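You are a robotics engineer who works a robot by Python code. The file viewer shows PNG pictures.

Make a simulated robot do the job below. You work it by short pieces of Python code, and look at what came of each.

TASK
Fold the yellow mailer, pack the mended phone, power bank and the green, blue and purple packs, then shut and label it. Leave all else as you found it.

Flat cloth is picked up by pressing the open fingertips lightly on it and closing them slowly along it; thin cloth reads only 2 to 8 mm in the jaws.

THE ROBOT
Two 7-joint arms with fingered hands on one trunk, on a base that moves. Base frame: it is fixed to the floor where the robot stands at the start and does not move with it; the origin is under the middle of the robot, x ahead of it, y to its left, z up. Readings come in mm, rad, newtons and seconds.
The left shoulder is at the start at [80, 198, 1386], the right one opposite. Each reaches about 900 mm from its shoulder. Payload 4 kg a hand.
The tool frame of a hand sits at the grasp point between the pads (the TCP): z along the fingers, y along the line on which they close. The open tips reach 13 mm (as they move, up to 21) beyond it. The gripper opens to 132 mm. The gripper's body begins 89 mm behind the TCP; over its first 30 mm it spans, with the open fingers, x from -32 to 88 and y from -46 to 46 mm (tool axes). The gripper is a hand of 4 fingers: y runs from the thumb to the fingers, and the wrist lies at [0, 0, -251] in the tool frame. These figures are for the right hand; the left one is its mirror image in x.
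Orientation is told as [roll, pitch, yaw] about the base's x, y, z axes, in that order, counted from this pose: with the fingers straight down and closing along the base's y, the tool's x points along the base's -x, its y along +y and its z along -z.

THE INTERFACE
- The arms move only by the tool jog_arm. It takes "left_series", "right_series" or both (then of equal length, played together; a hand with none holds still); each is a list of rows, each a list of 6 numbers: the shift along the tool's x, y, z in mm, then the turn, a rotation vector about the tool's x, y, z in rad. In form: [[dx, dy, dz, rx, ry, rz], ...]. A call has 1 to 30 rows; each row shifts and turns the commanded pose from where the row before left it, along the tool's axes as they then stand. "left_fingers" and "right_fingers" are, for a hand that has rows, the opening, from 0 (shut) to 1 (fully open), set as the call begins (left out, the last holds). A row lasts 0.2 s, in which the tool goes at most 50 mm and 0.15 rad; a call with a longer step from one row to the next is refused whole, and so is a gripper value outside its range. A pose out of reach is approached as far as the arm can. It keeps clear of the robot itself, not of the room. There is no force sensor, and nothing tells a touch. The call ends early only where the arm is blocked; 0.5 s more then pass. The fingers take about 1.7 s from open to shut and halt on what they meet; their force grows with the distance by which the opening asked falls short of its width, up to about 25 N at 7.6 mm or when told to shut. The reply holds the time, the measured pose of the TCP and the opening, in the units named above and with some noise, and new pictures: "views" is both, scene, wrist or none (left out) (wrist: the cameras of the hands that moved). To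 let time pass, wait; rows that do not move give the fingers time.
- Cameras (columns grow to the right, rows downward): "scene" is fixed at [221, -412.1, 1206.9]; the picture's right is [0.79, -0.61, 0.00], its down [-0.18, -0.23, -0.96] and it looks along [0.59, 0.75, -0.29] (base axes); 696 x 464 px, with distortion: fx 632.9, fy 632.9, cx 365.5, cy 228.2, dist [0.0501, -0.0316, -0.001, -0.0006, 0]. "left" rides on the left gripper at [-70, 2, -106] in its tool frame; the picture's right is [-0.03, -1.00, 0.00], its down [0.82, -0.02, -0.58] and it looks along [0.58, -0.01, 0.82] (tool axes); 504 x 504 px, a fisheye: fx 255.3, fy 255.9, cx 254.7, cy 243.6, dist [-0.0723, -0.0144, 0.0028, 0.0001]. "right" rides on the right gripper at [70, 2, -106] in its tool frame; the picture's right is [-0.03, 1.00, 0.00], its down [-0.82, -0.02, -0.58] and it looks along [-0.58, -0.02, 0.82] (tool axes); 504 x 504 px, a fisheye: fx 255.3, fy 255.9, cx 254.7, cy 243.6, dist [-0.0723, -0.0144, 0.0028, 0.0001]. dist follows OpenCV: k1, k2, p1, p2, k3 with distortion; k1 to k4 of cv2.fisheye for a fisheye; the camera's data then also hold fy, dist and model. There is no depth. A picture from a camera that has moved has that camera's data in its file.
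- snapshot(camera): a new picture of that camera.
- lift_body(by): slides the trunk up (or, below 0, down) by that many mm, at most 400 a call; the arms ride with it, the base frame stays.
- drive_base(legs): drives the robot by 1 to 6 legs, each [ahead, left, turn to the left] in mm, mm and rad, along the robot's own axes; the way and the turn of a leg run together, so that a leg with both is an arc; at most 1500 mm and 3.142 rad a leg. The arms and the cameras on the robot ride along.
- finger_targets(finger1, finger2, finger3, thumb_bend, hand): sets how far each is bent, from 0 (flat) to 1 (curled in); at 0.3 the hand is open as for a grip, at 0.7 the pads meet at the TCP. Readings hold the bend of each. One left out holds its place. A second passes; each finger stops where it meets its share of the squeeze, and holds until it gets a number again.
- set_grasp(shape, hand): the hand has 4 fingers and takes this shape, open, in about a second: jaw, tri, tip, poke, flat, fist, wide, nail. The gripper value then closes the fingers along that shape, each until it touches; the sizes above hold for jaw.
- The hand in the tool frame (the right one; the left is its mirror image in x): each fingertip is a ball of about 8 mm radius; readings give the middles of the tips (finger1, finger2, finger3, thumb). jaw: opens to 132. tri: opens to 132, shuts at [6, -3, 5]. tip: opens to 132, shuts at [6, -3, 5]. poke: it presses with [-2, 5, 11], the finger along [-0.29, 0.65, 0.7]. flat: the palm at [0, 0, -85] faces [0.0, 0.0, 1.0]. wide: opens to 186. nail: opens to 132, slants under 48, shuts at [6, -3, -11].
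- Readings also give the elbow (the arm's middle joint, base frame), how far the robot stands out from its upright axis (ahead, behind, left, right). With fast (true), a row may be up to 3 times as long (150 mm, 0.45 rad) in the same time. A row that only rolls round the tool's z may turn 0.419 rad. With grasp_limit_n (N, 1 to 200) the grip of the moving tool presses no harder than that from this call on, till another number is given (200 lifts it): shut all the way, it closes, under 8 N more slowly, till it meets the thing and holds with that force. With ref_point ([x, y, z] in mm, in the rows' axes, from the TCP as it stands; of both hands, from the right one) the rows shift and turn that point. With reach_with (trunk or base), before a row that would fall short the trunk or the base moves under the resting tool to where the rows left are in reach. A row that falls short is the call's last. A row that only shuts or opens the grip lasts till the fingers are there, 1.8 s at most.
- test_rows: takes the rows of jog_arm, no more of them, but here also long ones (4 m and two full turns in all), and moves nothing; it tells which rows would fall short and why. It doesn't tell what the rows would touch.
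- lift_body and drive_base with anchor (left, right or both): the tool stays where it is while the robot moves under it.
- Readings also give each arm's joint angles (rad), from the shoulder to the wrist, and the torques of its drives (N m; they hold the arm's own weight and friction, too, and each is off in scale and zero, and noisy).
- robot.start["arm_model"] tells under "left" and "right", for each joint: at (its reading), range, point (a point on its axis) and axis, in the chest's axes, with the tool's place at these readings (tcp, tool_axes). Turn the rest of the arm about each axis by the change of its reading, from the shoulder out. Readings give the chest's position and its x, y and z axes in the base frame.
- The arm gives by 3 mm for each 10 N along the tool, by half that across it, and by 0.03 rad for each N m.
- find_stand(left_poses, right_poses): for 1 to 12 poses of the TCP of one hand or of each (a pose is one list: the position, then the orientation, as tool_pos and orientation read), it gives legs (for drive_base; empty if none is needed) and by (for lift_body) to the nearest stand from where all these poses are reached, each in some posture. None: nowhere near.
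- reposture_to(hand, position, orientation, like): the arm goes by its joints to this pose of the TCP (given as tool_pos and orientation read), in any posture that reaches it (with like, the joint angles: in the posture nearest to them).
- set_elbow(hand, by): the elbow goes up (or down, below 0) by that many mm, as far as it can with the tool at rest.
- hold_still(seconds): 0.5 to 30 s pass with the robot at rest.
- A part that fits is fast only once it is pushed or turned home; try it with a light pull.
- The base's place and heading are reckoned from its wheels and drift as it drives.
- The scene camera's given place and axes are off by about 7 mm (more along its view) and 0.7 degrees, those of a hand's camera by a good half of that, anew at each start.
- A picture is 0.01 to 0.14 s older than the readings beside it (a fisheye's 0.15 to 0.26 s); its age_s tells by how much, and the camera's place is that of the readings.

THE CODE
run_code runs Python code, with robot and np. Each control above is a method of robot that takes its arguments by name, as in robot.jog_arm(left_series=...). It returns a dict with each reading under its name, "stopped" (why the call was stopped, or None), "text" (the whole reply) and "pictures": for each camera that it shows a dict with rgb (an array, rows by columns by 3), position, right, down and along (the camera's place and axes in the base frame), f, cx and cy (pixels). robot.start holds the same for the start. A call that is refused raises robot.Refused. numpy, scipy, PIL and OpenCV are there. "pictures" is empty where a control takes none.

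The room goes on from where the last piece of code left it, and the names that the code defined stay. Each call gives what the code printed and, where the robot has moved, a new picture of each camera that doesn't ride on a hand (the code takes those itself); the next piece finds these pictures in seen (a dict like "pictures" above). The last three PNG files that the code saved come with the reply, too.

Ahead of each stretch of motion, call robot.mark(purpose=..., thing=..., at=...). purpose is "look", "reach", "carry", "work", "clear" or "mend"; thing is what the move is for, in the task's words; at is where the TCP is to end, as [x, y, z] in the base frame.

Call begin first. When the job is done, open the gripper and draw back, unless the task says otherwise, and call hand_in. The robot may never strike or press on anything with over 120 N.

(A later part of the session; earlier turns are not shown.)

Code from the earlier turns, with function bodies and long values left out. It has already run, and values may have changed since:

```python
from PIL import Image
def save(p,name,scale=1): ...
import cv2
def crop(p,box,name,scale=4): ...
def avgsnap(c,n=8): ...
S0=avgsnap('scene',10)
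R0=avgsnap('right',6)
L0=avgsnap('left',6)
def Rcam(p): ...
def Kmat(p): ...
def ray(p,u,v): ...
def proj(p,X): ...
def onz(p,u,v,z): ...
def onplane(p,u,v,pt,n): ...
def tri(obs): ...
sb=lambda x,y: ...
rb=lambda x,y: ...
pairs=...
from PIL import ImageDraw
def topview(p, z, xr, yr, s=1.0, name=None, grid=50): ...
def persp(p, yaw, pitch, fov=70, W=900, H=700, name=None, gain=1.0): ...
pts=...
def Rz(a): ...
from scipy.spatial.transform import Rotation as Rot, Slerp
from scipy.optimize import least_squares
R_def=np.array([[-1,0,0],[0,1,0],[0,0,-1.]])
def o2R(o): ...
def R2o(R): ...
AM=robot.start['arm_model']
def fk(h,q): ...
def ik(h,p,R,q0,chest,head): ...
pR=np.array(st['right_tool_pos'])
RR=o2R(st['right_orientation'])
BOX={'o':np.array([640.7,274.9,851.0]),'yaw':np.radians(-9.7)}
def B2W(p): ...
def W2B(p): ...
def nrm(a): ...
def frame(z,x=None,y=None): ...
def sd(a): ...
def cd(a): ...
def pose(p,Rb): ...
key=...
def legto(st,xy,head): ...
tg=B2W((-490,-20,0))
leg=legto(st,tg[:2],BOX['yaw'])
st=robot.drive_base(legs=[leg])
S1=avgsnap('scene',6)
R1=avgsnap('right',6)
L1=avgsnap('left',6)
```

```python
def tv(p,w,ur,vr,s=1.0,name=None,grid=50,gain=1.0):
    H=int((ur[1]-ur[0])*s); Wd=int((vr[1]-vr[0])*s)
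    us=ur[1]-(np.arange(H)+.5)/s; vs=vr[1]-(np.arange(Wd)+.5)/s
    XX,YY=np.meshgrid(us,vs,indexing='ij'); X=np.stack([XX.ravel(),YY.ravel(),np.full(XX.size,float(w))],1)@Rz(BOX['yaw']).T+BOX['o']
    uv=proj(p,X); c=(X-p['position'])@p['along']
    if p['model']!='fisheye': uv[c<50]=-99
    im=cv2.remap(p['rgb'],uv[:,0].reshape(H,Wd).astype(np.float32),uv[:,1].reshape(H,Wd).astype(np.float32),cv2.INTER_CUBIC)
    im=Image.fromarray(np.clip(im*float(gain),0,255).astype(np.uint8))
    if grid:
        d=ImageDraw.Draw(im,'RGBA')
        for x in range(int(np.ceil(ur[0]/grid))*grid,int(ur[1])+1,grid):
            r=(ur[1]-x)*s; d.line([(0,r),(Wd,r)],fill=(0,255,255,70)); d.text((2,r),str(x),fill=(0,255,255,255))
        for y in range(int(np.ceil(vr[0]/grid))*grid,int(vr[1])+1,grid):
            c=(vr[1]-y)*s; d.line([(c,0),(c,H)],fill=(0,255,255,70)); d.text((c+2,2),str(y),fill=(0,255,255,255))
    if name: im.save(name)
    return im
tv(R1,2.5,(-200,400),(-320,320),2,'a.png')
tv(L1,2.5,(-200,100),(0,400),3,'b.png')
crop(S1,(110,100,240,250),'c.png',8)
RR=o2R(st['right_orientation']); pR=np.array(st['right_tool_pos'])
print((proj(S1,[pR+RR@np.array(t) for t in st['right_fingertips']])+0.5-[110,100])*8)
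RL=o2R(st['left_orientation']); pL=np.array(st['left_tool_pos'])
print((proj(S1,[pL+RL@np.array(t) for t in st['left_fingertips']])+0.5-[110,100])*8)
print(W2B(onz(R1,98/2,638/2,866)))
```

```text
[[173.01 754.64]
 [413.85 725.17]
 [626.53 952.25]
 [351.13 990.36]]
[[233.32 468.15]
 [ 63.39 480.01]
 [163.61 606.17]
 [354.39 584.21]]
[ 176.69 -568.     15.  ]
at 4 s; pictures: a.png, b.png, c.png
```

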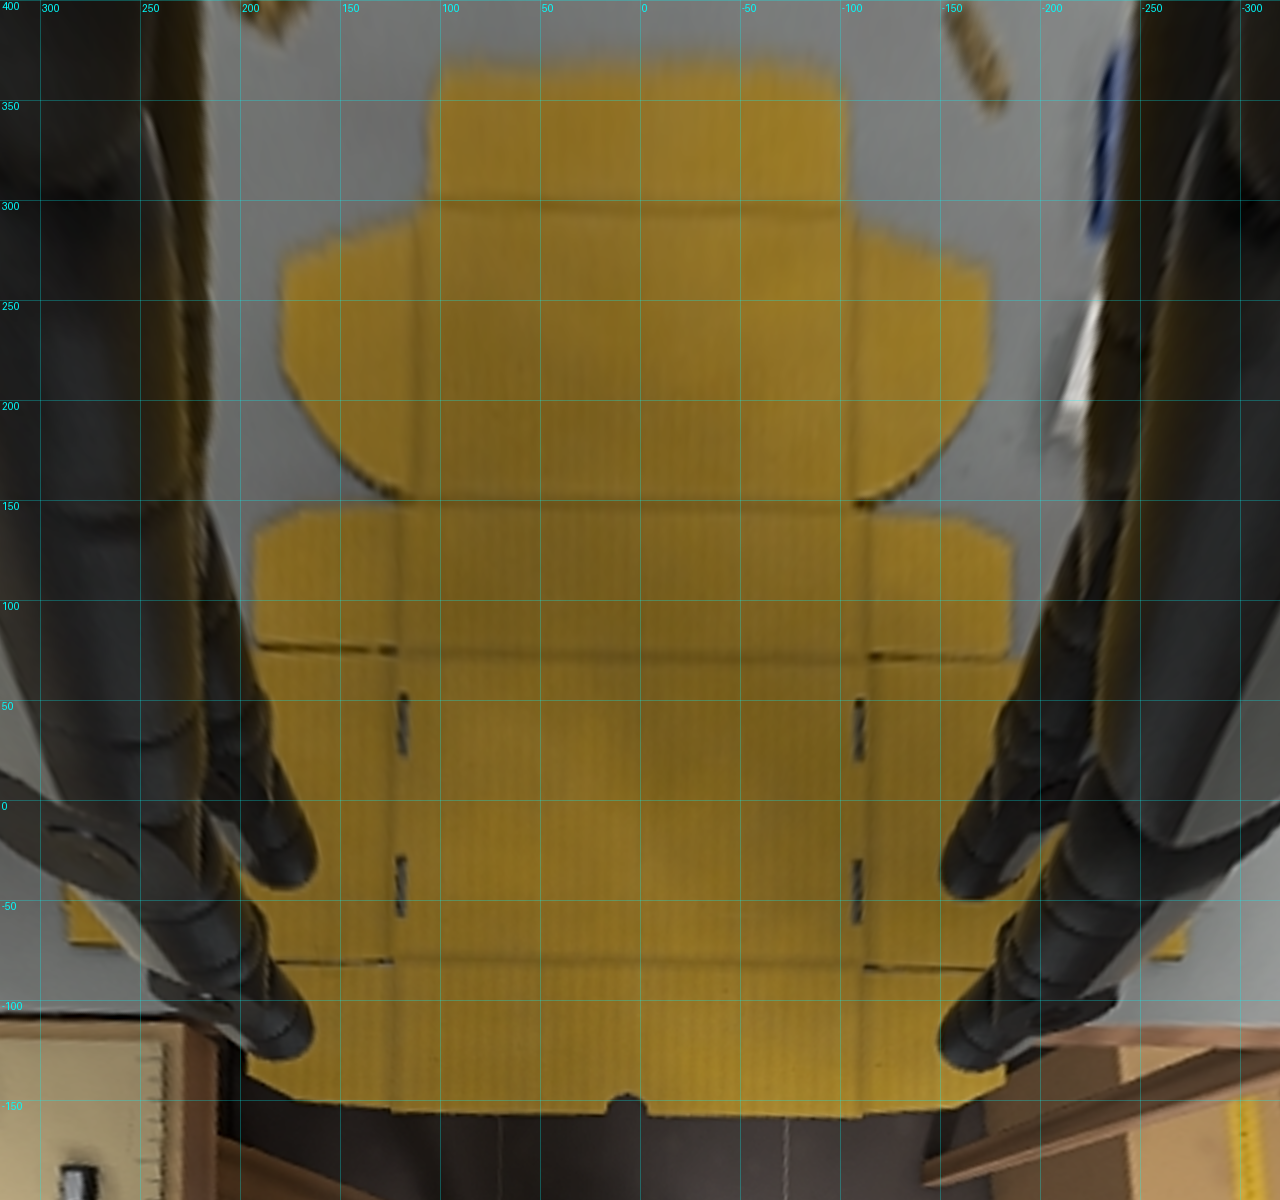

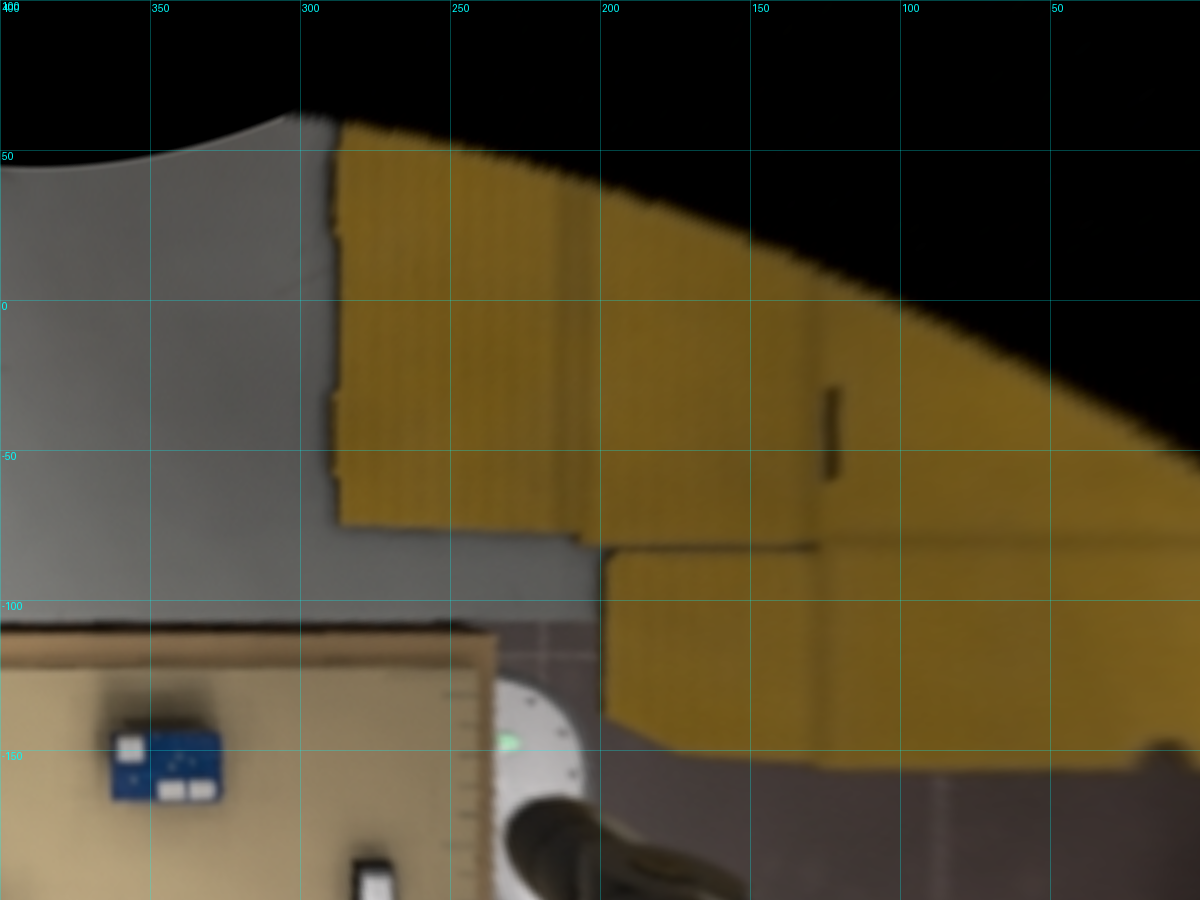

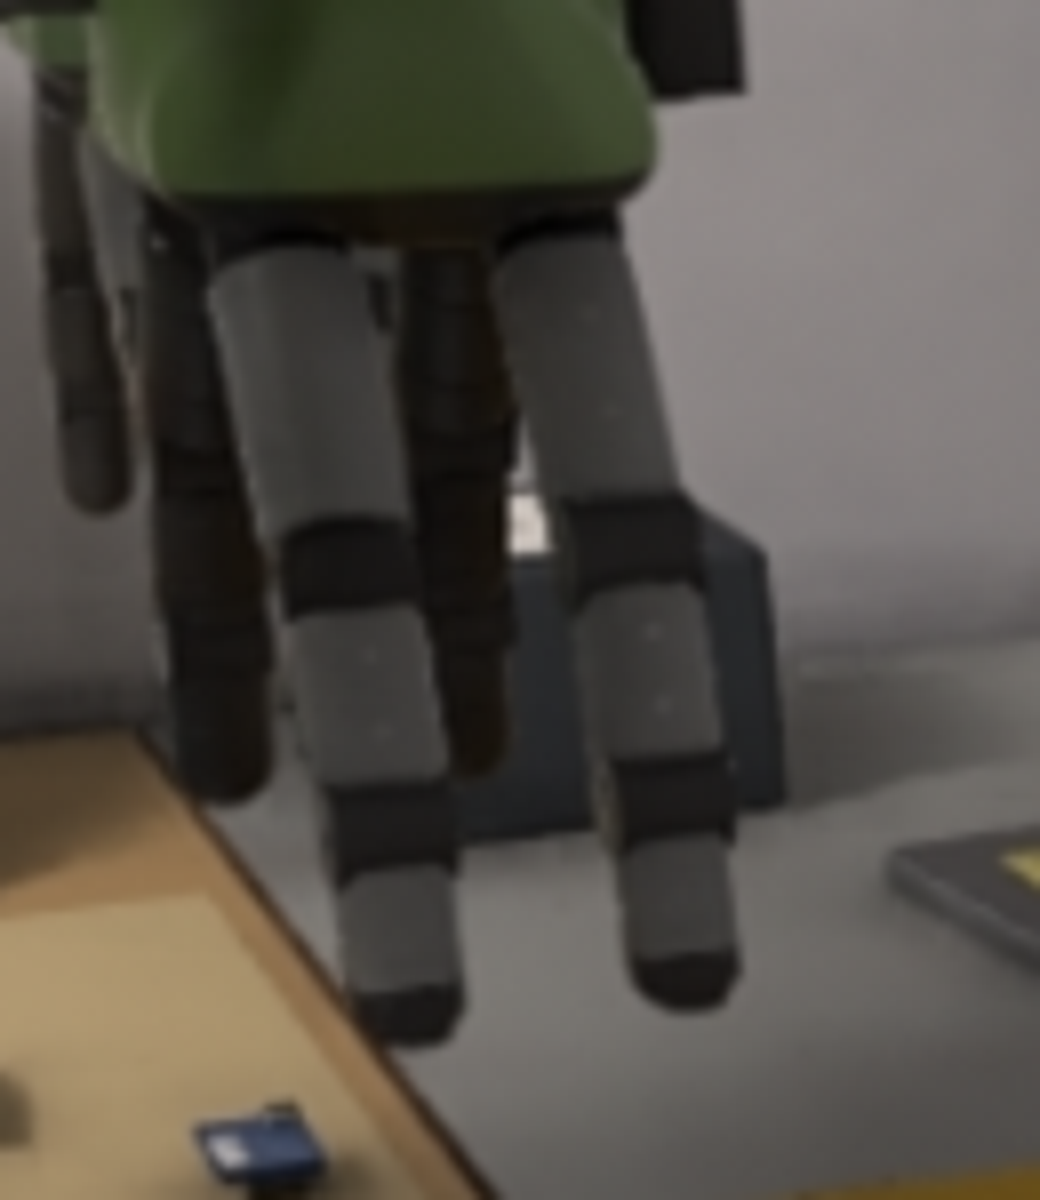

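```python
def mark_pts(p,X,box,scale,name,gain=1.0,rad=None):
    im=Image.fromarray(np.clip(p['rgb']*float(gain),0,255).astype(np.uint8)).crop(box); im=im.resize((int(im.width*scale),int(im.height*scale)),Image.BICUBIC)
    d=ImageDraw.Draw(im)
    for i,x in enumerate(X):
        if rad:
            dv=nrm(np.array(x)-p['position']); a=nrm(np.cross(dv,[0.3,0.5,0.8])); b=np.cross(dv,a)
            ring=[np.array(x)+rad*(a*np.cos(t)+b*np.sin(t)) for t in np.linspace(0,2*np.pi,25)]
            uv=(proj(p,ring)+0.5-box[:2])*scale; d.line([tuple(q) for q in uv],fill=(255,0,0))
        u,v=(proj(p,x)[0]+0.5-box[:2])*scale
        d.ellipse([u-2,v-2,u+2,v+2],fill=(255,0,0)); d.text((u+4,v),str(i),fill=(255,255,0))
    if name: im.save(name)
    return im
def tips(st,h):
    R=o2R(st[h+'_orientation']); return [np.array(st[h+'_tool_pos'])+R@np.array(t) for t in st[h+'_fingertips']]
def side(ims,name):
    Wd=sum(i.width for i in ims); H=max(i.height for i in ims); o=Image.new('RGB',(Wd,H)); x=0
    for i in ims: o.paste(i,(x,0)); x+=i.width
    o.save(name)
side([mark_pts(R1,tips(st,'right'),(85,180,165,290),8,None,2,8),mark_pts(R1,tips(st,'right'),(350,180,430,290),8,None,2,8)],'a.png')
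side([mark_pts(L1,tips(st,'left'),(85,170,165,280),8,None,2,8),mark_pts(L1,tips(st,'left'),(350,170,430,280),8,None,2,8)],'b.png')
print(proj(R1,tips(st,'right')),proj(L1,tips(st,'left')))
```

```text
[[388.96 201.06]
 [376.32 256.13]
 [135.06 260.3 ]
 [118.71 207.75]] [[117.76 200.48]
 [132.32 254.02]
 [372.03 259.75]
 [389.73 208.23]]
at 4 s; pictures: a.png, b.png
```

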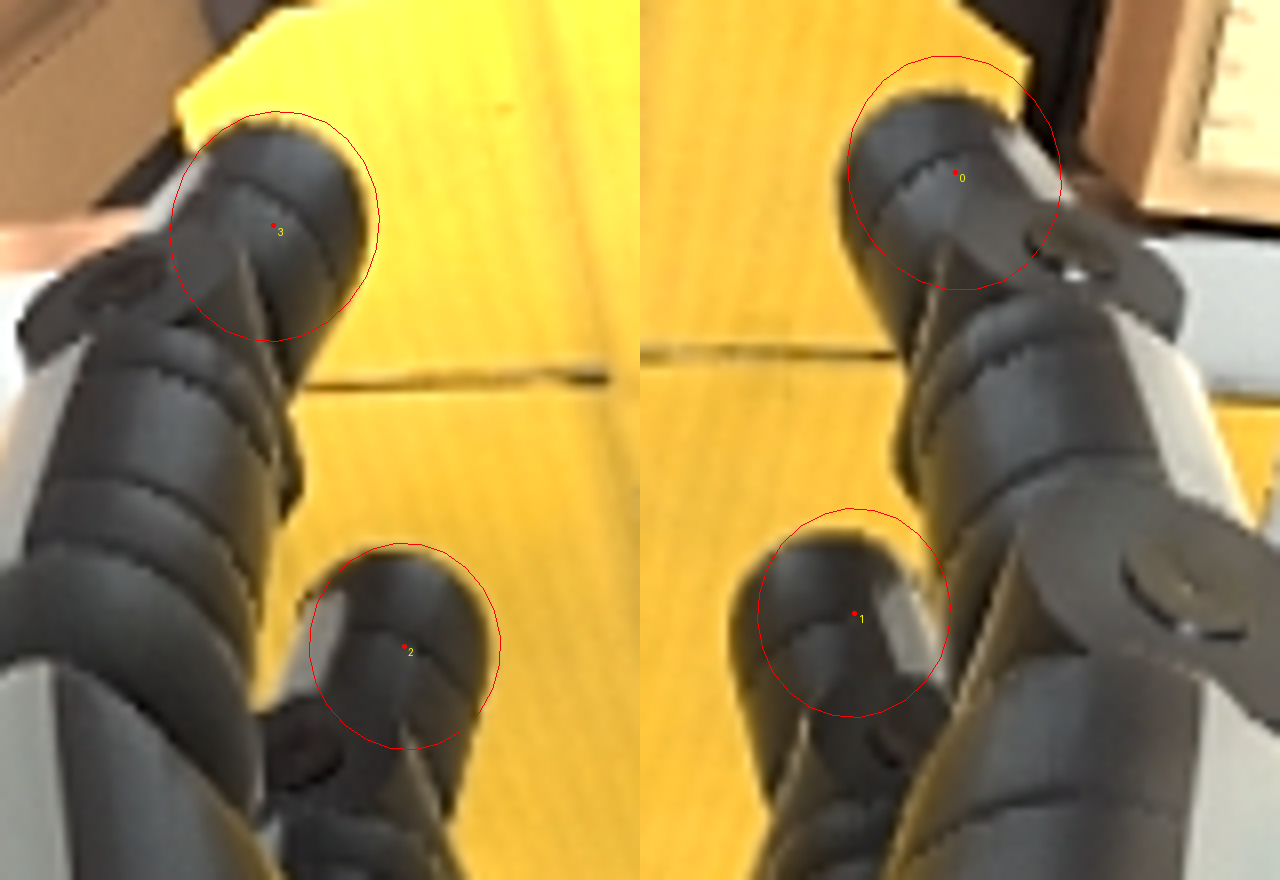

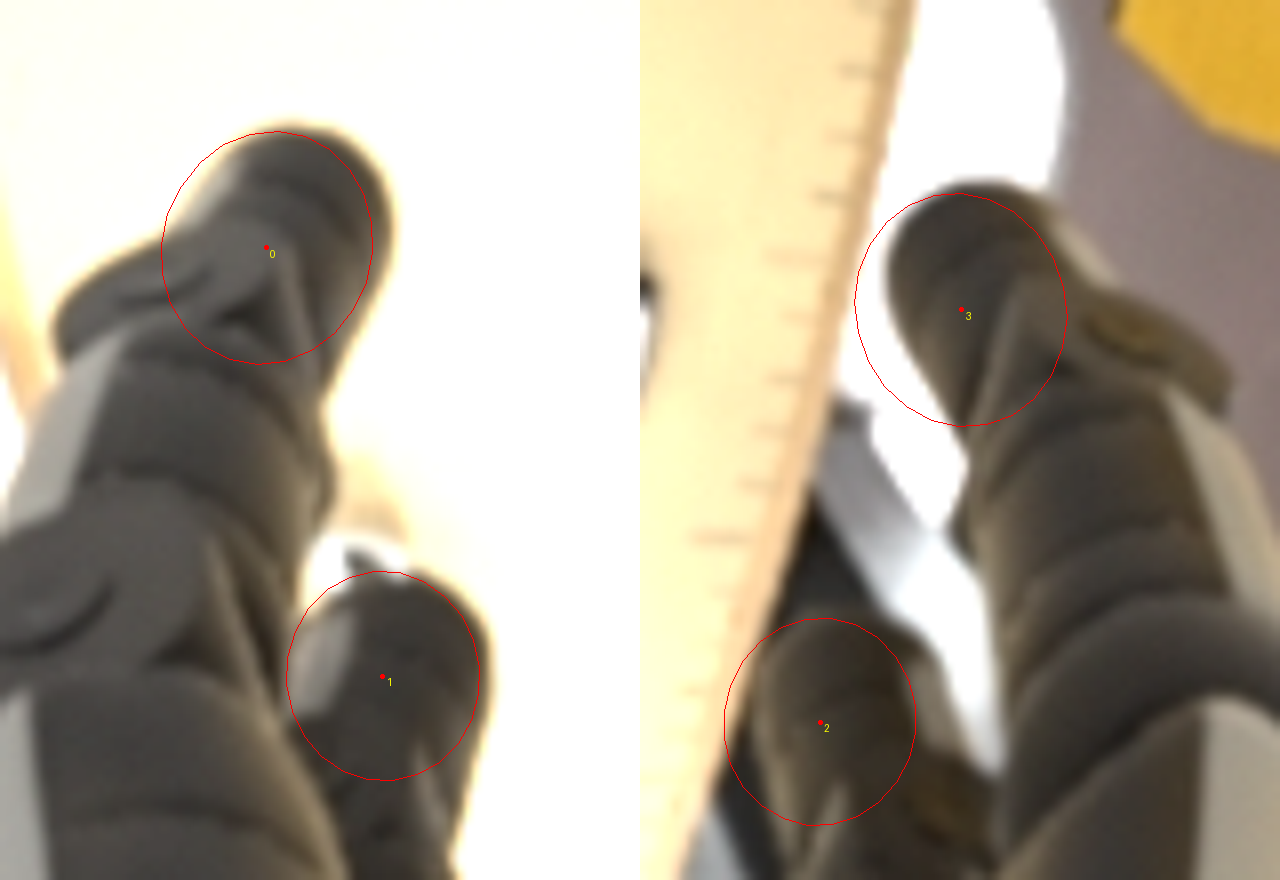

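```python
def adj(p,c):  # c: rot(3, rad, cam axes), shift(3, mm, cam axes)
    q=dict(p); Rm=Rcam(p); Rn=Rot.from_rotvec(c[:3]).as_matrix()@Rm
    q['right'],q['down'],q['along']=Rn; q['position']=p['position']+Rm.T@c[3:6]; return q
def shiftcam(p,o):
    q=dict(p); R=Rz(o[2])
    for k in ['right','down','along']: q[k]=R@p[k]
    q['position']=R@p['position']+[o[0],o[1],0]; return q
st0=robot.start; st1=st
def tvpix(p,x,y,s,u1,v1,w=2.5): return proj(p,B2W((u1-y/s,v1-x/s,w)))[0]
r1=lambda x,y:tvpix(R1,x,y,2,400,320); l1=lambda x,y:tvpix(L1,x,y,3,100,400)
# named symmetric points: name->(u,v) initial ; side +1 left, -1 right
MP={'cf':[-77,119],'cb':[77,119],'s1':[-55,114],'s2':[-25,114],'s3':[25,114],'s4':[55,114],'ff':[-152,117],'inf':[-71,278],'inb':[71,278],'lh':[153,112],'lf':[297,108],'ef':[-135,188],'eb':[80,189],'wt':[268,178]}
obs=[]
for k,n,s in [('base_fr','cf',-1),('base_br','cb',-1),('base_fl','cf',1),('base_bl','cb',1),('slot1a','s1',-1),('slot1b','s2',-1),('slot2a','s3',-1),('slot2b','s4',-1),('slot3a','s1',1),('slot3b','s2',1),('slot4a','s3',1),('slot4b','s4',1),('front_r','ff',-1),('front_l','ff',1),('in_fr','inf',-1),('in_br','inb',-1),('inl_f','inf',1),('inl_b','inb',1),('lid_hr','lh',-1),('lid_hl','lh',1),('lid_fr','lf',-1),('earfr_1','ef',-1),('earbr_1','eb',-1),('wingr_tip','wt',-1),('wingl_tip','wt',1)]:
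    obs.append(('S',n,s,np.array(sb(*pts[k]))))
for n,s,xy in [('cf',1,(394,961)),('cf',-1,(865,966)),('cb',1,(397,651)),('cb',-1,(868,657)),('s1',1,(401,916)),('s2',1,(401,856)),('s3',1,(403,756)),('s4',1,(403,695)),('s1',-1,(857,923)),('s2',-1,(857,860)),('s3',-1,(859,761)),('s4',-1,(859,699)),('ff',1,(392,1111)),('ff',-1,(862,1117)),('inf',1,(67,943)),('inf',-1,(1184,958)),('ef',1,(247,1074)),('ef',-1,(1005,1082)),('eb',1,(256,649)),('eb',-1,(1010,654)),('wt',1,(282,262)),('wt',-1,(990,268)),('lh',1,(415,496)),('lh',-1,(855,503))]:
    obs.append(('R1',n,s,r1(*xy)))
for n,s,xy in [('cf',1,(817,545)),('s1',1,(831,480)),('s2',1,(834,387)),('ff',1,(820,769)),('inf',1,(339,525)),('ef',1,(603,718))]:
    obs.append(('L1',n,s,l1(*xy)))
for k,n,s in [('in_fr','inf',-1),('in_br','inb',-1),('base_fr','cf',-1),('base_br','cb',-1),('slot1a','s1',-1),('slot1b','s2',-1),('slot2a','s3',-1),('slot2b','s4',-1),('lid_r','lh',-1),('wing_tip','wt',-1),('inl_f','inf',1)]:
    obs.append(('R0',n,s,np.array(rb(*pairs[k][1]))))
obs.append(('L0','ff',1,np.array([474/2-.5,33/2-.5])))
names=list(MP)
tipobs=[('S',tips(st1,'right')[i],np.array(xy)/8+[110,100]-.5,0) for i,xy in enumerate([(222,755),(462,730),(685,957),(408,992)])]
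tipobs+=[('S',tips(st1,'left')[1],np.array((99,482))/8+[110,100]-.5,0)]
tipobs+=[('S',tips(st0,'right')[i],np.array(xy)/5+[0,150]-.5,1) for i,xy in [(0,(207,728)),(2,(795,1030)),(3,(488,1126))]]
tipobs+=[('R1',tips(st1,'right')[i],proj(R1,tips(st1,'right')[i])[0]+d,0) for i,d in enumerate([(-2,3),(-3.5,2),(-1,0.3),(-1,0.7)])]
tipobs+=[('L1',tips(st1,'left')[i],proj(L1,tips(st1,'left')[i])[0]+d,0) for i,d in enumerate([(3,-1.5),(2,-0.5),(4,-0.5),(3.5,-2)])]
def unpack(x):
    cs,cr,cl,o,b=x[:6],x[6:12],x[12:18],x[18:21],x[21:25]
    cams={'S':adj(S1,cs),'R1':adj(R1,cr),'L1':adj(L1,cl),'R0':shiftcam(adj(R0,cr),o),'L0':shiftcam(adj(L0,cl),o)}
    return cams,o,b,dict(zip(names,x[25:].reshape(-1,2)))
def res(x):
    cams,o,b,M=unpack(x); r=[]
    for c,n,s,uv in obs:
        X=Rz(b[3])@[M[n][0],s*M[n][1],0]+b[:3]; r+=list((proj(cams[c],X)[0]-uv)/0.7)
    for c,X,uv,pre in tipobs:
        if pre: X=Rz(o[2])@X+[o[0],o[1],0]
        r+=list((proj(cams[c],X)[0]-uv)/1.2)
    r+=list(x[:3]/0.012)+list(x[3:6]/7)+list(x[6:9]/0.005)+list(x[9:12]/2.5)+list(x[12:15]/0.005)+list(x[15:18]/2.5)+list(o/[5,5,0.01])
    r+=[(M['cf'][0]+M['cb'][0])*3]
    return np.array(r)
x0=np.r_[np.zeros(21),640.7,274.9,853.5,BOX['yaw'],np.array([MP[n] for n in names],float).ravel()]
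s=least_squares(res,x0,loss='soft_l1'); cams,o,b,M=unpack(s.x)
np.set_printoptions(precision=3,suppress=True)
print(s.x[:6],s.x[6:12],s.x[12:18],o,b,np.degrees(b[3]),np.sqrt(np.mean(s.fun**2)),sep='\n')
print(np.sqrt(np.diag(np.linalg.inv(s.jac.T@s.jac)))[21:25])
for n in M: print(n,M[n].round(1))
CAL={'scene':s.x[:6].copy(),'right':s.x[6:12].copy(),'left':s.x[12:18].copy()}
bfit=b.copy()
```

```text
[-0.001  0.001  0.003 -6.973 -0.56   0.205]
[-0.001 -0.007  0.011  0.403 -0.826 -1.168]
[-0.003 -0.    -0.002 -2.173  0.953  0.367]
[-0.831  2.054  0.001]
[637.91  283.712 852.162  -0.167]
-9.591693752689356
0.5134006289106404
[0.952 0.818 0.783 0.003]
cf [-78.2 118.6]
cb [ 78.2 119.3]
s1 [-55.9 114.5]
s2 [-25.4 114.1]
s3 [ 25.  114.8]
s4 [ 55.9 114.5]
ff [-153.7  118.5]
inf [-71.  280.3]
inb [ 70.4 279.9]
lh [155.3 111.8]
lf [300.7 109.7]
ef [-135.9  190.9]
eb [ 81.  190.5]
wt [272.2 177.2]
at 4 s; pictures: none, as the robot has not moved
```

```python
np.set_printoptions(precision=2,suppress=True)
BOX={'o':np.array([637.9,283.7,850.0]),'yaw':np.radians(-9.6)}
def snap(c,n=4):
    return adj(avgsnap(c,n),CAL[c])
def meas(st,h): return np.array(st[h+'_tool_pos'],float),o2R(st[h+'_orientation'])
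def bpose(st,h):
    p,R=meas(st,h); return W2B(p),Rz(-BOX['yaw'])@R
def btips(st,h): return np.array([W2B(t) for t in tips(st,h)])
CMD={h:meas(st,h) for h in ['left','right']}
def sync(h): CMD[h]=meas(st,h)
def densify(p0,R0_,wps,v,wv,rnd):
    # wps: list of (p,R) world; returns dense poses and time parameter (rows)
    P_=[p0]; Rs=[R0_]
    for p,R in wps:
        a,A=P_[-1],Rs[-1]; rv=Rot.from_matrix(A.T@R).as_rotvec()
        n=max(1,int(np.ceil(max(np.linalg.norm(p-a)/1.0,np.linalg.norm(rv)/0.005))))
        for k in range(1,n+1):
            P_.append(a+(p-a)*k/n); Rs.append(A@Rot.from_rotvec(rv*k/n).as_matrix())
    P_=np.array(P_); Q=Rot.from_matrix(Rs).as_quat()
    for i in range(1,len(Q)):
        if Q[i]@Q[i-1]<0: Q[i]*=-1
    if rnd>0 and len(P_)>4:
        N=len(P_); P2=P_.copy(); Q2=Q.copy()
        for i in range(N):
            k=min(int(rnd),i,N-1-i); P2[i]=P_[i-k:i+k+1].mean(0); Q2[i]=Q[i-k:i+k+1].mean(0)
        P_,Q=P2,Q2
    Rr=Rot.from_quat(Q)
    dt=np.maximum(np.linalg.norm(np.diff(P_,axis=0),axis=1)/v,(Rr[:-1].inv()*Rr[1:]).magnitude()/wv)+1e-9
    return P_,Rr,np.r_[0,np.cumsum(dt)]
def plan(W_,v=35,wv=0.12,rnd=0,nmin=1):
    D={h:densify(*CMD[h],W_[h],v,wv,rnd) for h in W_}
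    T=max(D[h][2][-1] for h in D)
    n=max(nmin,int(np.ceil(T))+ (1 if T>3 else 0))
    wts=np.ones(n)
    if n>3: wts[0]=wts[-1]=0.5
    sfr=np.r_[0,np.cumsum(wts)]/wts.sum()
    out={}; poses={}
    for h,(P_,Rr,t) in D.items():
        tt=np.clip(sfr*t[-1],0,t[-1]); Pp=np.stack([np.interp(tt,t,P_[:,i]) for i in range(3)],1); Rm=Slerp(t,Rr)(tt).as_matrix()
        out[h]=[[float(x) for x in np.r_[Rm[i].T@(Pp[i+1]-Pp[i]),Rot.from_matrix(Rm[i].T@Rm[i+1]).as_rotvec()]] for i in range(n)]
        poses[h]=list(zip(Pp,Rm))
    return out,poses
def show(hs=('left','right')):
    for h in hs:
        p,R=bpose(st,h); e=Rz(-BOX['yaw'])@(meas(st,h)[0]-CMD[h][0]); ea=Rot.from_matrix(meas(st,h)[1]@CMD[h][1].T).magnitude()
        print(h,'tcp',p.round(1),'z',R[:,2],'x',R[:,0],'err',e.round(1),round(ea,3),'w',st[h+'_gripper_width'],'q',np.array(st[h+'_joint angles']))
    print('t',st['time'],'chest',st['chest position'],'stopped',st['stopped'])
def go(left=None,right=None,lf=None,rf=None,v=35,wv=0.12,rnd=0,nmin=1,test=False,quiet=False,**kw):
    global st
    W_={h:[pose(*w) for w in ws] for h,ws in (('left',left),('right',right)) if ws}
    rows,poses=plan(W_,v,wv,rnd,nmin); n=len(next(iter(rows.values())))
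    for i in range(0,n,30):
        a={h+'_series':rows[h][i:i+30] for h in rows}
        if test:
            print(n,'rows',robot.test_rows(**a)['text'][:900]); return poses
        if i==0:
            if lf is not None: a['left_fingers']=float(np.clip(lf/132,0,1))
            if rf is not None: a['right_fingers']=float(np.clip(rf/132,0,1))
        st=robot.jog_arm(**a,**kw)
        for h in rows: CMD[h]=poses[h][min(i+30,n)]
        if st['stopped']:
            print('STOPPED',st['text'][:500])
            for h in rows: sync(h)
            break
    if not quiet: show(list(rows))
    return not st['stopped']
def mk(purpose,thing,pb): robot.mark(purpose=purpose,thing=thing,at=[round(float(x),1) for x in B2W(pb)])
def chest(): return np.array(st['chest position']),st['robot x, y, heading'][2]
def iktrack(h,wps,q=None,cz=None,verbose=True):
    ch,hd=chest()
    if cz: ch[2]=cz
    q=np.array(st[h+'_joint angles']) if q is None else np.array(q)
    for p,Rb in wps:
        q,e1,e2,J=ik(h,*pose(p,Rb),q,ch,hd)
        if verbose: print(h,np.array(p).round(),q,round(e1,1),round(e2,2),'elbow',W2B(J[3]).round(),'wrist',W2B(J[5]).round())
    return q
def zdir(az,el): return np.array([cd(el)*cd(az),cd(el)*sd(az),-sd(el)])  # az from +u towards +v, el downward
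Rund=frame(zdir(68,22),x=(1,0,0))
for cz in (1383,1310):
    print(cz)
    qq=iktrack('right',[((130,-240,170),Rund),((150,-200,70),Rund),((185,-105,60),Rund),((77,-105,110),frame(zdir(70,10),x=(0,0,1))),((25,-105,95),frame(zdir(70,10),x=(-.5,0,.87))),((0,-165,40),frame(zdir(90,40),y=(1,0,0))),((0,-120,100),frame((0,0,-1),y=(1,0,0))),((0,-100,40),frame((0,0,-1),x=(-1,0,0)))],q=[0,0.3,0.3,1,1.5,-1.5,0],cz=cz)
```

```text
1383
right [ 130 -240  170] [ 0.48  0.23  0.85  0.42  1.84 -2.    1.98] 0.0 0.0 elbow [-225. -317.  323.] wrist [  43. -456.  264.]
right [ 150 -200   70] [ 0.39  0.51  0.37  0.32  1.74 -1.73  1.61] 0.0 0.0 elbow [-188. -313.  308.] wrist [  63. -416.  164.]
right [ 185 -105   60] [ 0.19  0.65  0.19  0.3   1.71 -1.48  1.5 ] 0.0 0.0 elbow [-160. -271.  314.] wrist [  98. -321.  154.]
right [  77 -105  110] [ 0.28  0.09  0.33  1.03  1.96 -1.79  0.45] 0.0 0.0 elbow [-294. -255.  227.] wrist [  -8. -338.  154.]
right [  25 -105   95] [ 0.32 -0.06  0.3   1.2   1.98 -1.84 -0.05] 0.0 0.0 elbow [-343. -244.  211.] wrist [ -60. -338.  139.]
right [   0 -165   40] [ 0.32  0.04  0.48  1.04  1.68 -2.28  0.62] 0.0 0.0 elbow [-290. -261.  238.] wrist [   0. -358.  202.]
right [   0 -120  100] [-0.25 -0.09  0.82  1.24  1.06 -2.6   1.31] 0.0 0.0 elbow [-286. -192.  265.] wrist [   0. -120.  351.]
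right [   0 -100   40] [-0.3   0.05  0.46  1.36  0.9  -2.38 -0.38] 0.0 0.0 elbow [-289. -188.  236.] wrist [   0. -100.  291.]
1310
right [ 130 -240  170] [ 0.48  0.17  1.08  0.41  1.9  -2.09  2.17] 0.0 0.0 elbow [-230. -314.  275.] wrist [  43. -456.  264.]
right [ 150 -200   70] [ 0.39  0.28  0.76  0.37  1.77 -1.84  1.86] 0.0 0.0 elbow [-211. -303.  246.] wrist [  63. -416.  164.]
right [ 185 -105   60] [ 0.19  0.35  0.67  0.37  1.68 -1.58  1.79] 0.0 0.0 elbow [-191. -265.  245.] wrist [  98. -321.  154.]
right [  77 -105  110] [ 0.28 -0.11  0.72  1.    1.97 -1.83  0.63] 0.0 0.0 elbow [-302. -253.  176.] wrist [  -8. -338.  154.]
right [  25 -105   95] [ 0.32 -0.26  0.68  1.2   2.   -1.88  0.14] 0.0 0.0 elbow [-351. -241.  159.] wrist [ -60. -338.  139.]
right [   0 -165   40] [ 0.32 -0.15  0.94  0.89  1.8  -2.42  0.81] 0.0 0.0 elbow [-292. -261.  202.] wrist [   0. -358.  202.]
right [   0 -120  100] [-0.25 -0.22  1.31  0.93  1.18 -2.73  1.42] 0.0 0.0 elbow [-281. -191.  250.] wrist [   0. -120.  351.]
right [   0 -100   40] [-0.3  -0.    0.7   1.34  1.21 -2.77 -0.06] 0.0 0.0 elbow [-276. -184.  186.] wrist [   0. -100.  291.]
at 4 s; pictures: none, as the robot has not moved
```

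```python
def jpath(h,q1,n=10):
    ch,hd=chest(); q0=np.array(st[h+'_joint angles'])
    for t in np.linspace(0,1,n+1):
        p,R,J=fk(h,q0+(q1-q0)*t); print(round(t,1),W2B(Rz(hd)@p+ch).round(),W2B(Rz(hd)@J[5]+ch).round())
q1=iktrack('right',[((120,-240,160),Rund)],q=[0.48,0.23,0.85,0.42,1.84,-2,1.98])
jpath('right',q1)
```

```text
right [ 120 -240  160] [ 0.49  0.19  0.86  0.44  1.84 -2.01  1.97] 0.0 0.0 elbow [-233. -315.  315.] wrist [  33. -456.  254.]
0.0 [-169.    6.  167.] [-169.    6.  418.]
0.1 [-47. -72. 166.] [-126.  -14.  397.]
0.2 [  60. -142.  199.] [-85. -41. 377.]
0.3 [ 148. -190.  250.] [-47. -75. 358.]
0.4 [ 215. -213.  301.] [ -14. -117.  340.]
0.5 [ 260. -213.  337.] [  13. -164.  322.]
0.6 [ 282. -200.  346.] [  34. -217.  306.]
0.7 [ 280. -185.  327.] [  47. -274.  291.]
0.8 [ 252. -182.  282.] [  52. -334.  278.]
0.9 [ 198. -198.  223.] [  47. -395.  265.]
1.0 [ 120. -240.  160.] [  33. -456.  254.]
at 4 s; pictures: none, as the robot has not moved
```

```python
p,R=pose((120,-240,160),Rund)
mk('reach','yellow mailer lid',(120,-240,160))
try:
    st=robot.reposture_to(hand='right',position=[float(x) for x in p],orientation=[float(x) for x in R2o(R)],like=[float(x) for x in q1])
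    print(st['text'][:300]); CMD['right']=(p,R); show()
    R2=snap('right'); save(R2,'a.png',2)
except robot.Refused as e: print('refused',e)
```

```text
time: 10.2
left_tool_pos: [566.2, 672.9, 994.2]
left_orientation: [-0.001, 0.001, -0.174]
left_gripper_width: 132.0
left_shape: jaw
left_bend: [0.3, 0.3, 0.3, 0.3]
left_fingertips: [[-18.3, 74.5, 5.5], [17.8, 73.7, 5.0], [18.6, -73.5, 5.4], [-17.9, -73.8, 4.4]]
left_joint angles: [0.653, -0.656, 1.4
left tcp [-135.6  371.8  144.2] z [-0. -0. -1.] x [-1.    0.01  0.  ] err [-0.2 -1.2  1.4] 0.002 w 132.0 q [ 0.65 -0.66  1.42  1.23  1.09 -2.63  2.01]
right tcp [ 120.1 -241.   159.9] z [ 0.35  0.86 -0.37] x [ 0.94 -0.32  0.13] err [ 0.1 -1.  -0.1] 0.006 w 131.9 q [ 0.48  0.18  0.82  0.5   1.85 -2.01  1.99]
t 10.2 chest [158.1, 337.3, 1385.3] stopped None
at 10 s; pictures: scene, a.png
```

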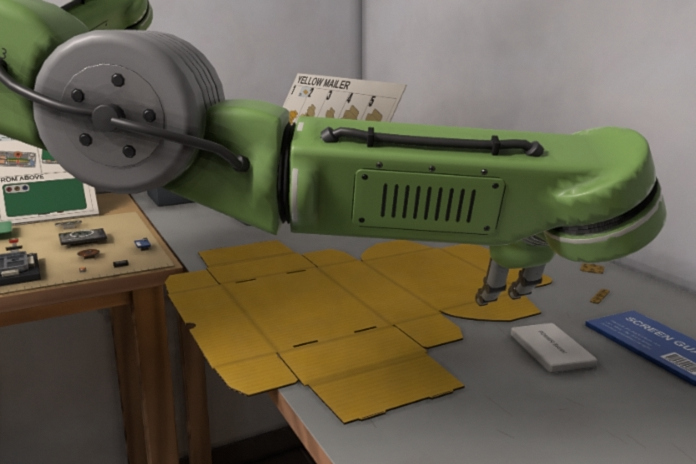

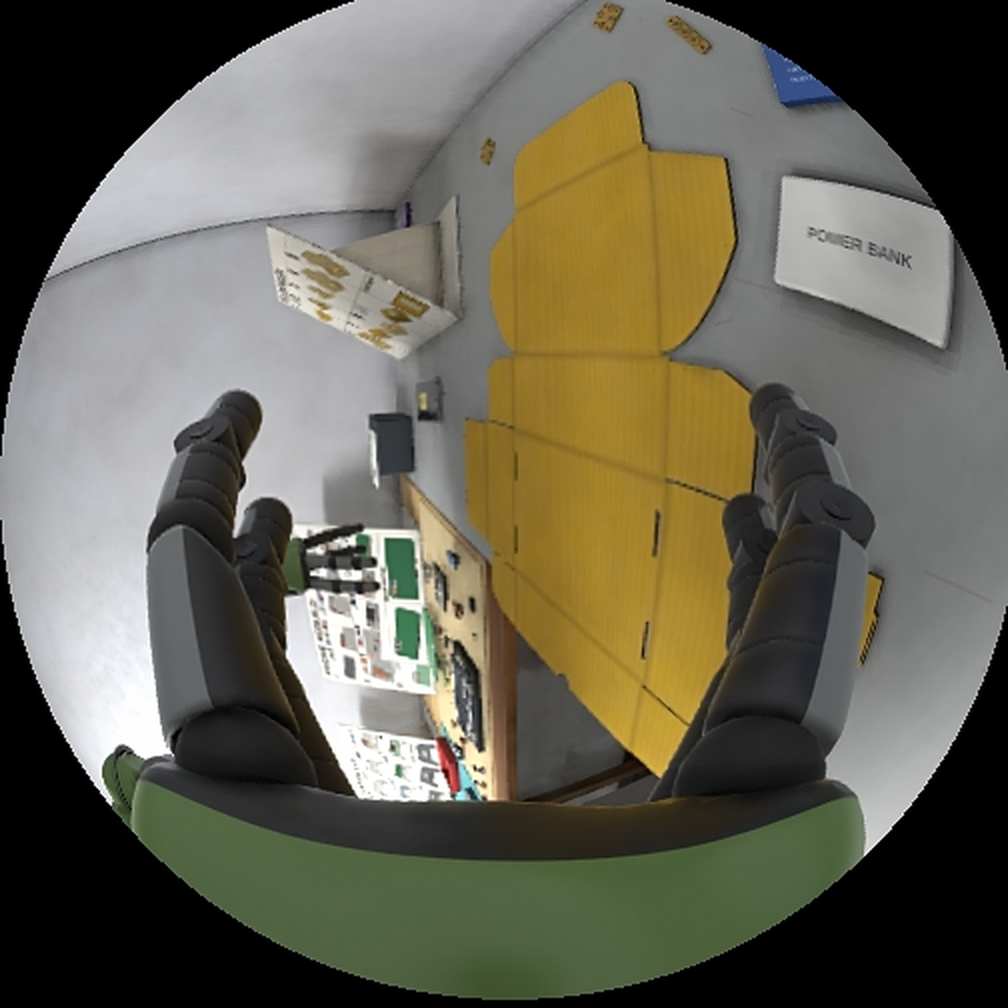

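```python
pr=R2['position']; print(W2B(pr))
persp(R2,np.radians(70),np.radians(-5),45,1200,800,'a.png',1.1)
crop(R2,(170,80,250,180),'b.png',10)
tv(R2,2,(-200,600),(-350,1000),1.1,'c.png')
```

```text
[ 147.45 -354.86  205.96]
at 10 s; pictures: a.png, b.png, c.png
```

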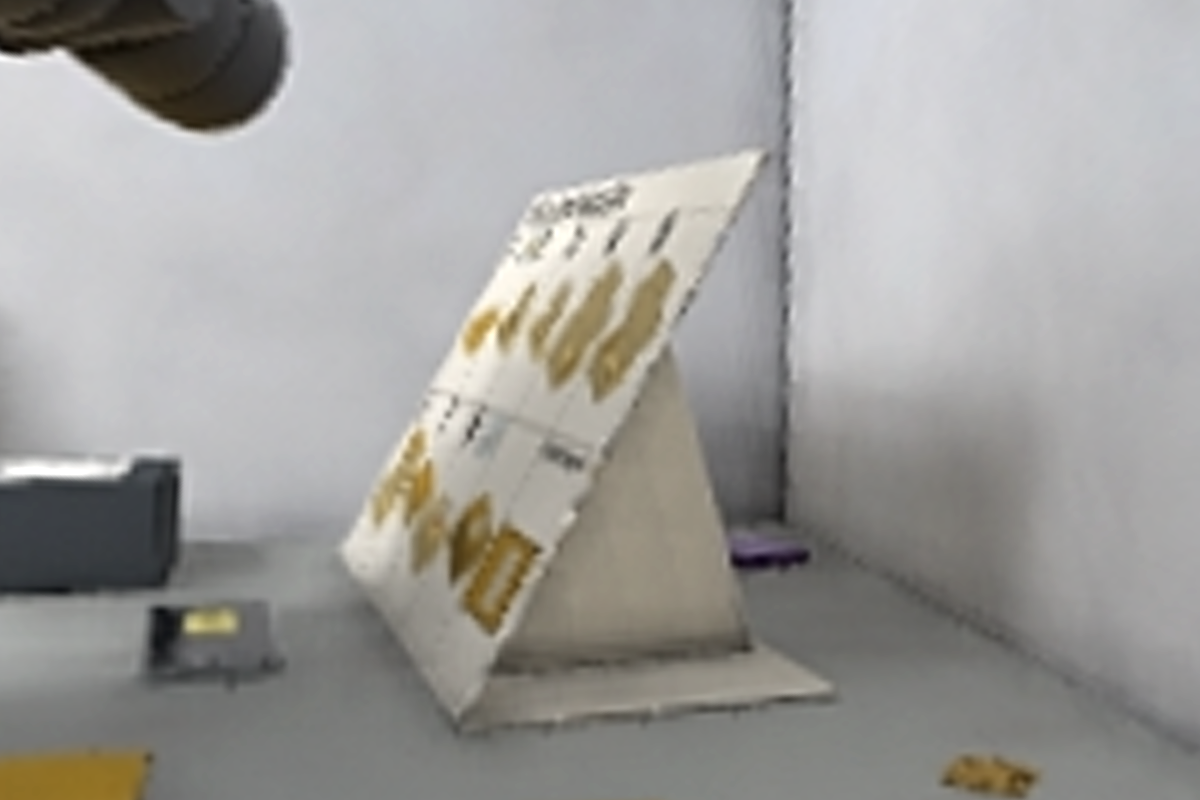

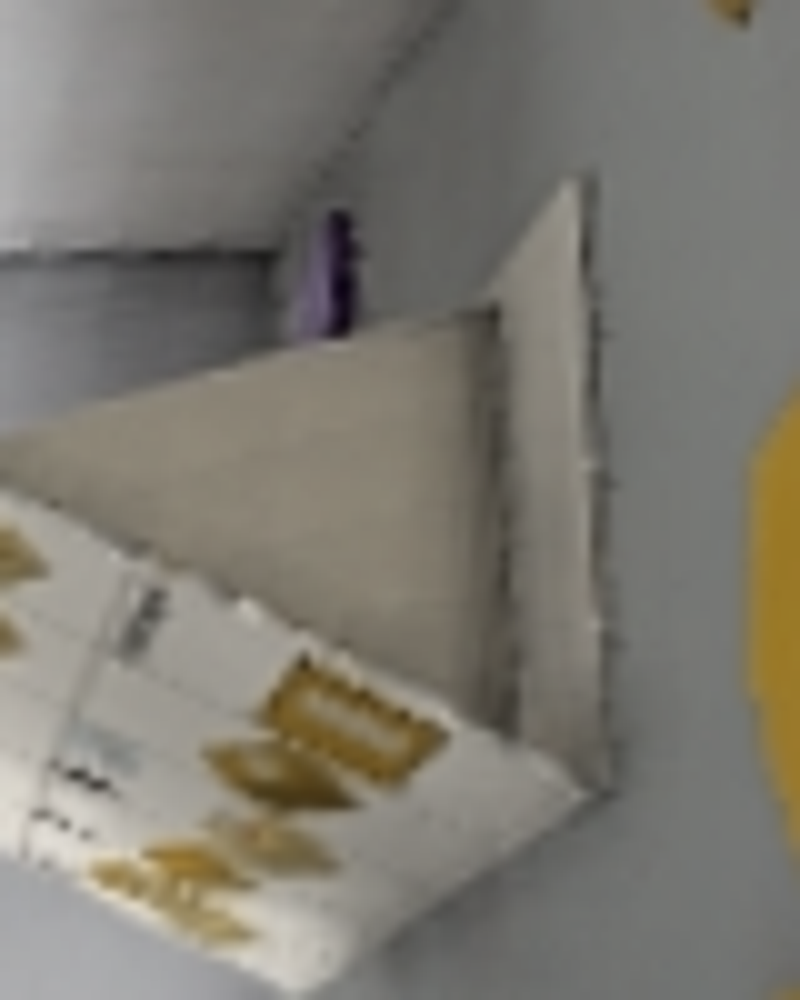

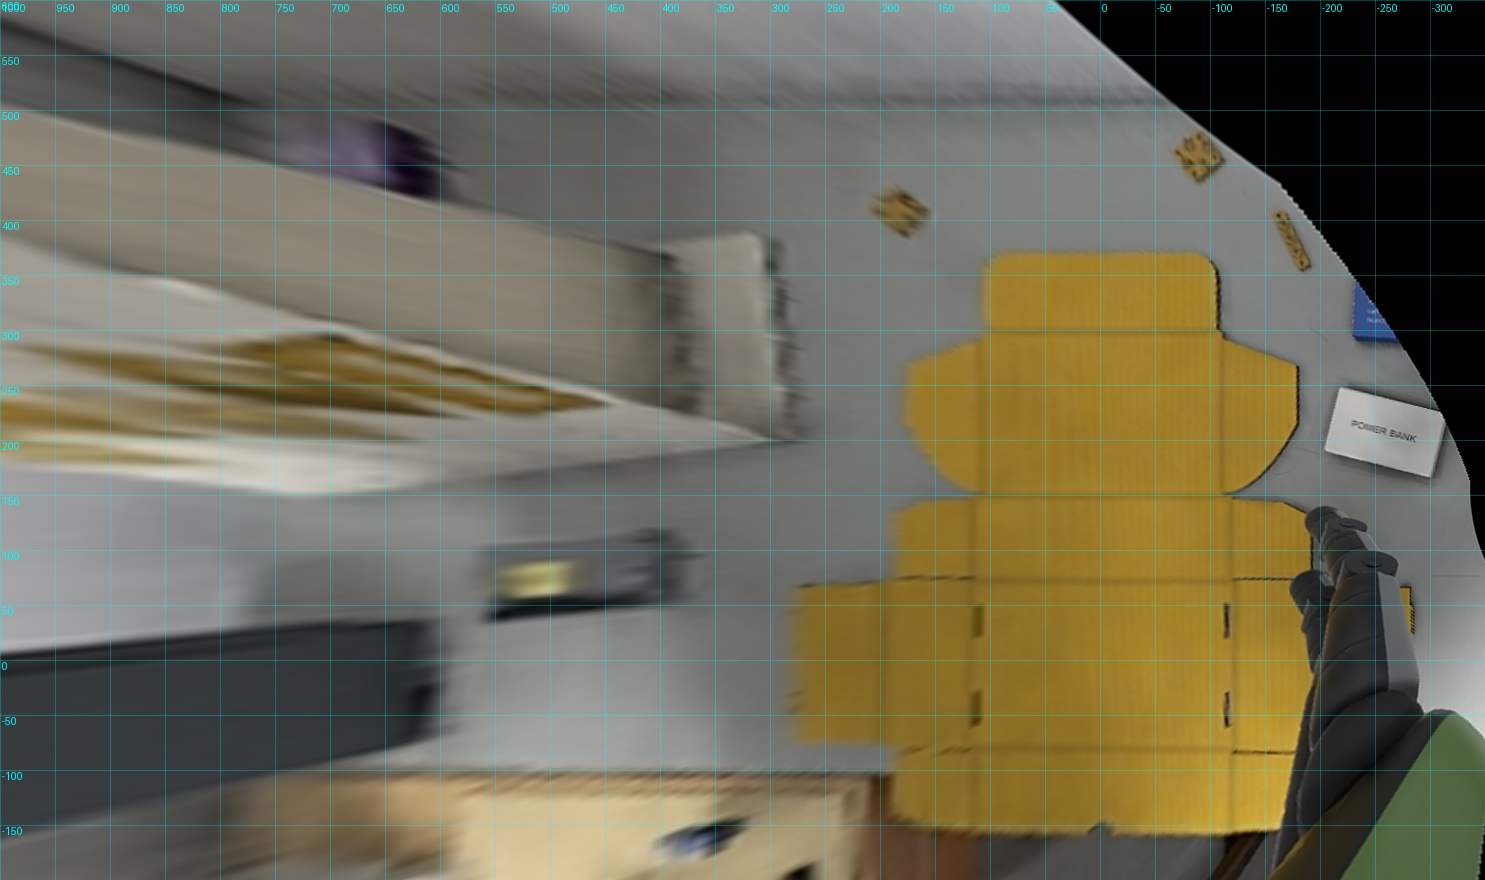

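```python
def wallpose(a,v=-30,r=54,u0=-78,w0=1.2):  # left hand on the front wall at fold angle a
    return (u0-r*cd(a),v,w0+r*sd(a)),frame((cd(a),0,-sd(a)),x=(0,1,0))
wp=[((-185,130,125),frame(zdir(0,60),x=(-0.3,1,0))),((-205,-30,38),frame(zdir(0,17),x=(0,1,0))),wallpose(15)]
iktrack('left',wp+[wallpose(a) for a in (45,90,120)])
sync('left')
go(left=wp+[wallpose(a) for a in (45,90,120)],test=True,v=50,wv=0.15);
```

```text
left [-185  130  125] [-0.4  -1.15  0.64  2.33  0.27 -1.59  1.13] 0.0 0.0 elbow [-591.  250.  303.] wrist [-311.  130.  343.]
left [-205  -30   38] [-1.78 -0.53  0.31  1.54 -0.51 -2.1   2.58] 0.0 0.0 elbow [-385.  252.  219.] wrist [-445.  -30.  112.]
left [-130.  -30.   15.] [-1.42 -0.47  0.27  1.44 -0.88 -1.61  2.34] 0.0 0.0 elbow [-414.  243.  214.] wrist [-373.  -30.   80.]
left [-116.  -30.   39.] [-1.07 -0.61  0.5   1.77 -0.25 -1.53  1.59] 0.0 0.0 elbow [-441.  240.  227.] wrist [-294.  -30.  217.]
left [-78. -30.  55.] [-0.55 -0.31  0.94  1.21  0.86 -2.33  1.41] 0.0 0.0 elbow [-337.  129.  261.] wrist [-78. -30. 307.]
left [-51. -30.  48.] [-0.39  0.31  0.74  0.44  1.28 -2.6   1.5 ] 0.0 0.0 elbow [-204.   86.  325.] wrist [ 75. -30. 266.]
30 rows left hand would fall short: row 7 (row 7: the arm would meet the robot's body; short by 24.0 mm and 0.14 rad; another posture of the arm reaches the last pose; with reach_with the robot looks for a place from which the rows are in reach)
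left fingertips at the last pose, as now bent (base frame): [[640.0, 235.0, 857.0], [646.0, 270.0, 857.0], [519.0, 291.0, 931.0], [513.0, 256.0, 931.0]]
at 10 s; pictures: scene
```

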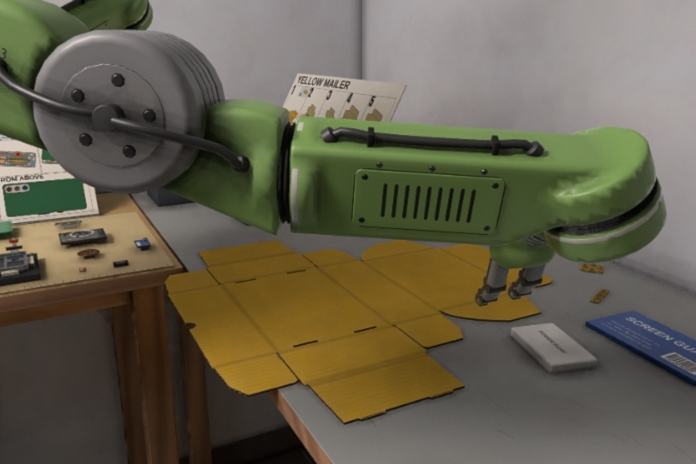

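```python
wp=[((-140,90,115),frame(zdir(0,80),x=(-0.35,1,0))),((-165,-20,75),frame(zdir(0,50),x=(0,1,0))),((-185,-30,30),frame(zdir(0,20),x=(0,1,0))),wallpose(15)]
iktrack('left',wp)
go(left=wp+[wallpose(a) for a in (45,90,120)],test=True,v=50,wv=0.15);
```

```text
left [-140   90  115] [-0.34 -0.87  1.07  1.79  0.79 -2.31  1.51] 0.0 0.0 elbow [-459.  190.  270.] wrist [-184.   90.  363.]
left [-165  -20   75] [-1.19 -0.85  0.78  1.81 -0.1  -1.75  1.71] 0.0 0.0 elbow [-441.  265.  255.] wrist [-327.  -20.  268.]
left [-185  -30   30] [-1.66 -0.64  0.51  1.44 -0.6  -1.91  2.46] 0.0 0.0 elbow [-395.  254.  230.] wrist [-421.  -30.  116.]
left [-130.  -30.   15.] [-1.42 -0.55  0.44  1.32 -0.89 -1.61  2.37] 0.0 0.0 elbow [-413.  240.  222.] wrist [-373.  -30.   80.]
31 rows every row is in reach
left fingertips at the last pose, as now bent (base frame): [[639.0, 235.0, 863.0], [645.0, 270.0, 863.0], [513.0, 292.0, 927.0], [507.0, 257.0, 927.0]]
at 10 s; pictures: scene
```

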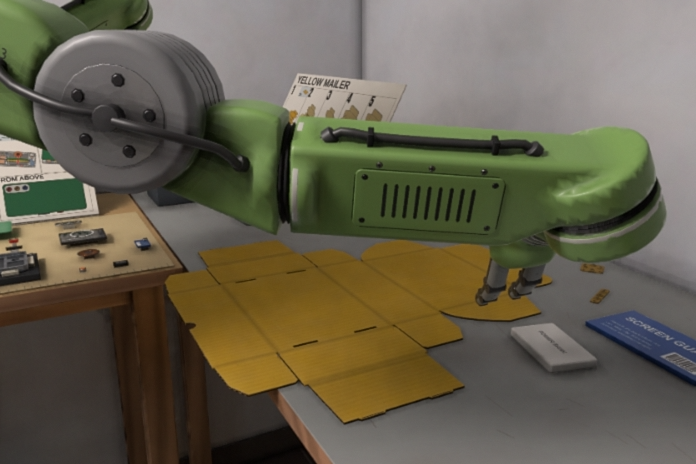

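```python
wp[2]=((-187,-30,24),frame(zdir(0,20),x=(0,1,0)))
mk('reach','yellow mailer front wall',wallpose(15)[0])
go(left=wp,lf=62,v=45,wv=0.14,rnd=15)
print(btips(st,'left'))
La=snap('left'); save(La,'a.png',2); Ra=snap('right'); save(Ra,'b.png',2)
```

```text
STOPPED time: 11.2
left_tool_pos: [561.6, 646.8, 991.6]
left_orientation: [0.014, -0.011, -0.285]
left_gripper_width: 84.8
left_shape: jaw
left_bend: [0.48, 0.48, 0.48, 0.41]
left_fingertips: [[-18.0, 44.9, 5.2], [17.5, 44.9, 5.4], [18.1, -44.5, 5.5], [-18.4, -51.5, 5.9]]
left_joint angles: [0.585, -0.728, 1.4, 1.332, 1.082, -2.627, 1.96]
left_joint torques: [0.89, 4.81, 12.0, 5.85, -0.01, -0.13, -0.03]
left_elbow: [288.7, 526.9, 1147.5]
right_tool_pos: [718.0, 27.8, 1009.0]
right_orientation: [-1.183, 
left tcp [-135.8  345.3  141.6] z [ 0.01  0.01 -1.  ] x [-0.99  0.12 -0.01] err [0. 0. 0.] 0.0 w 84.8 q [ 0.58 -0.73  1.4   1.33  1.08 -2.63  1.96]
t 11.2 chest [160.2, 338.3, 1383.6] stopped stopped in row 3 (left hand): the arm was blocked (arm near the robot's body); the commanded pose is now the measured one
[[-112.59  387.83  137.23]
 [-147.84  392.    136.64]
 [-158.9   303.29  135.28]
 [-123.47  292.07  135.18]]
at 12 s; pictures: scene, a.png, b.png
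```

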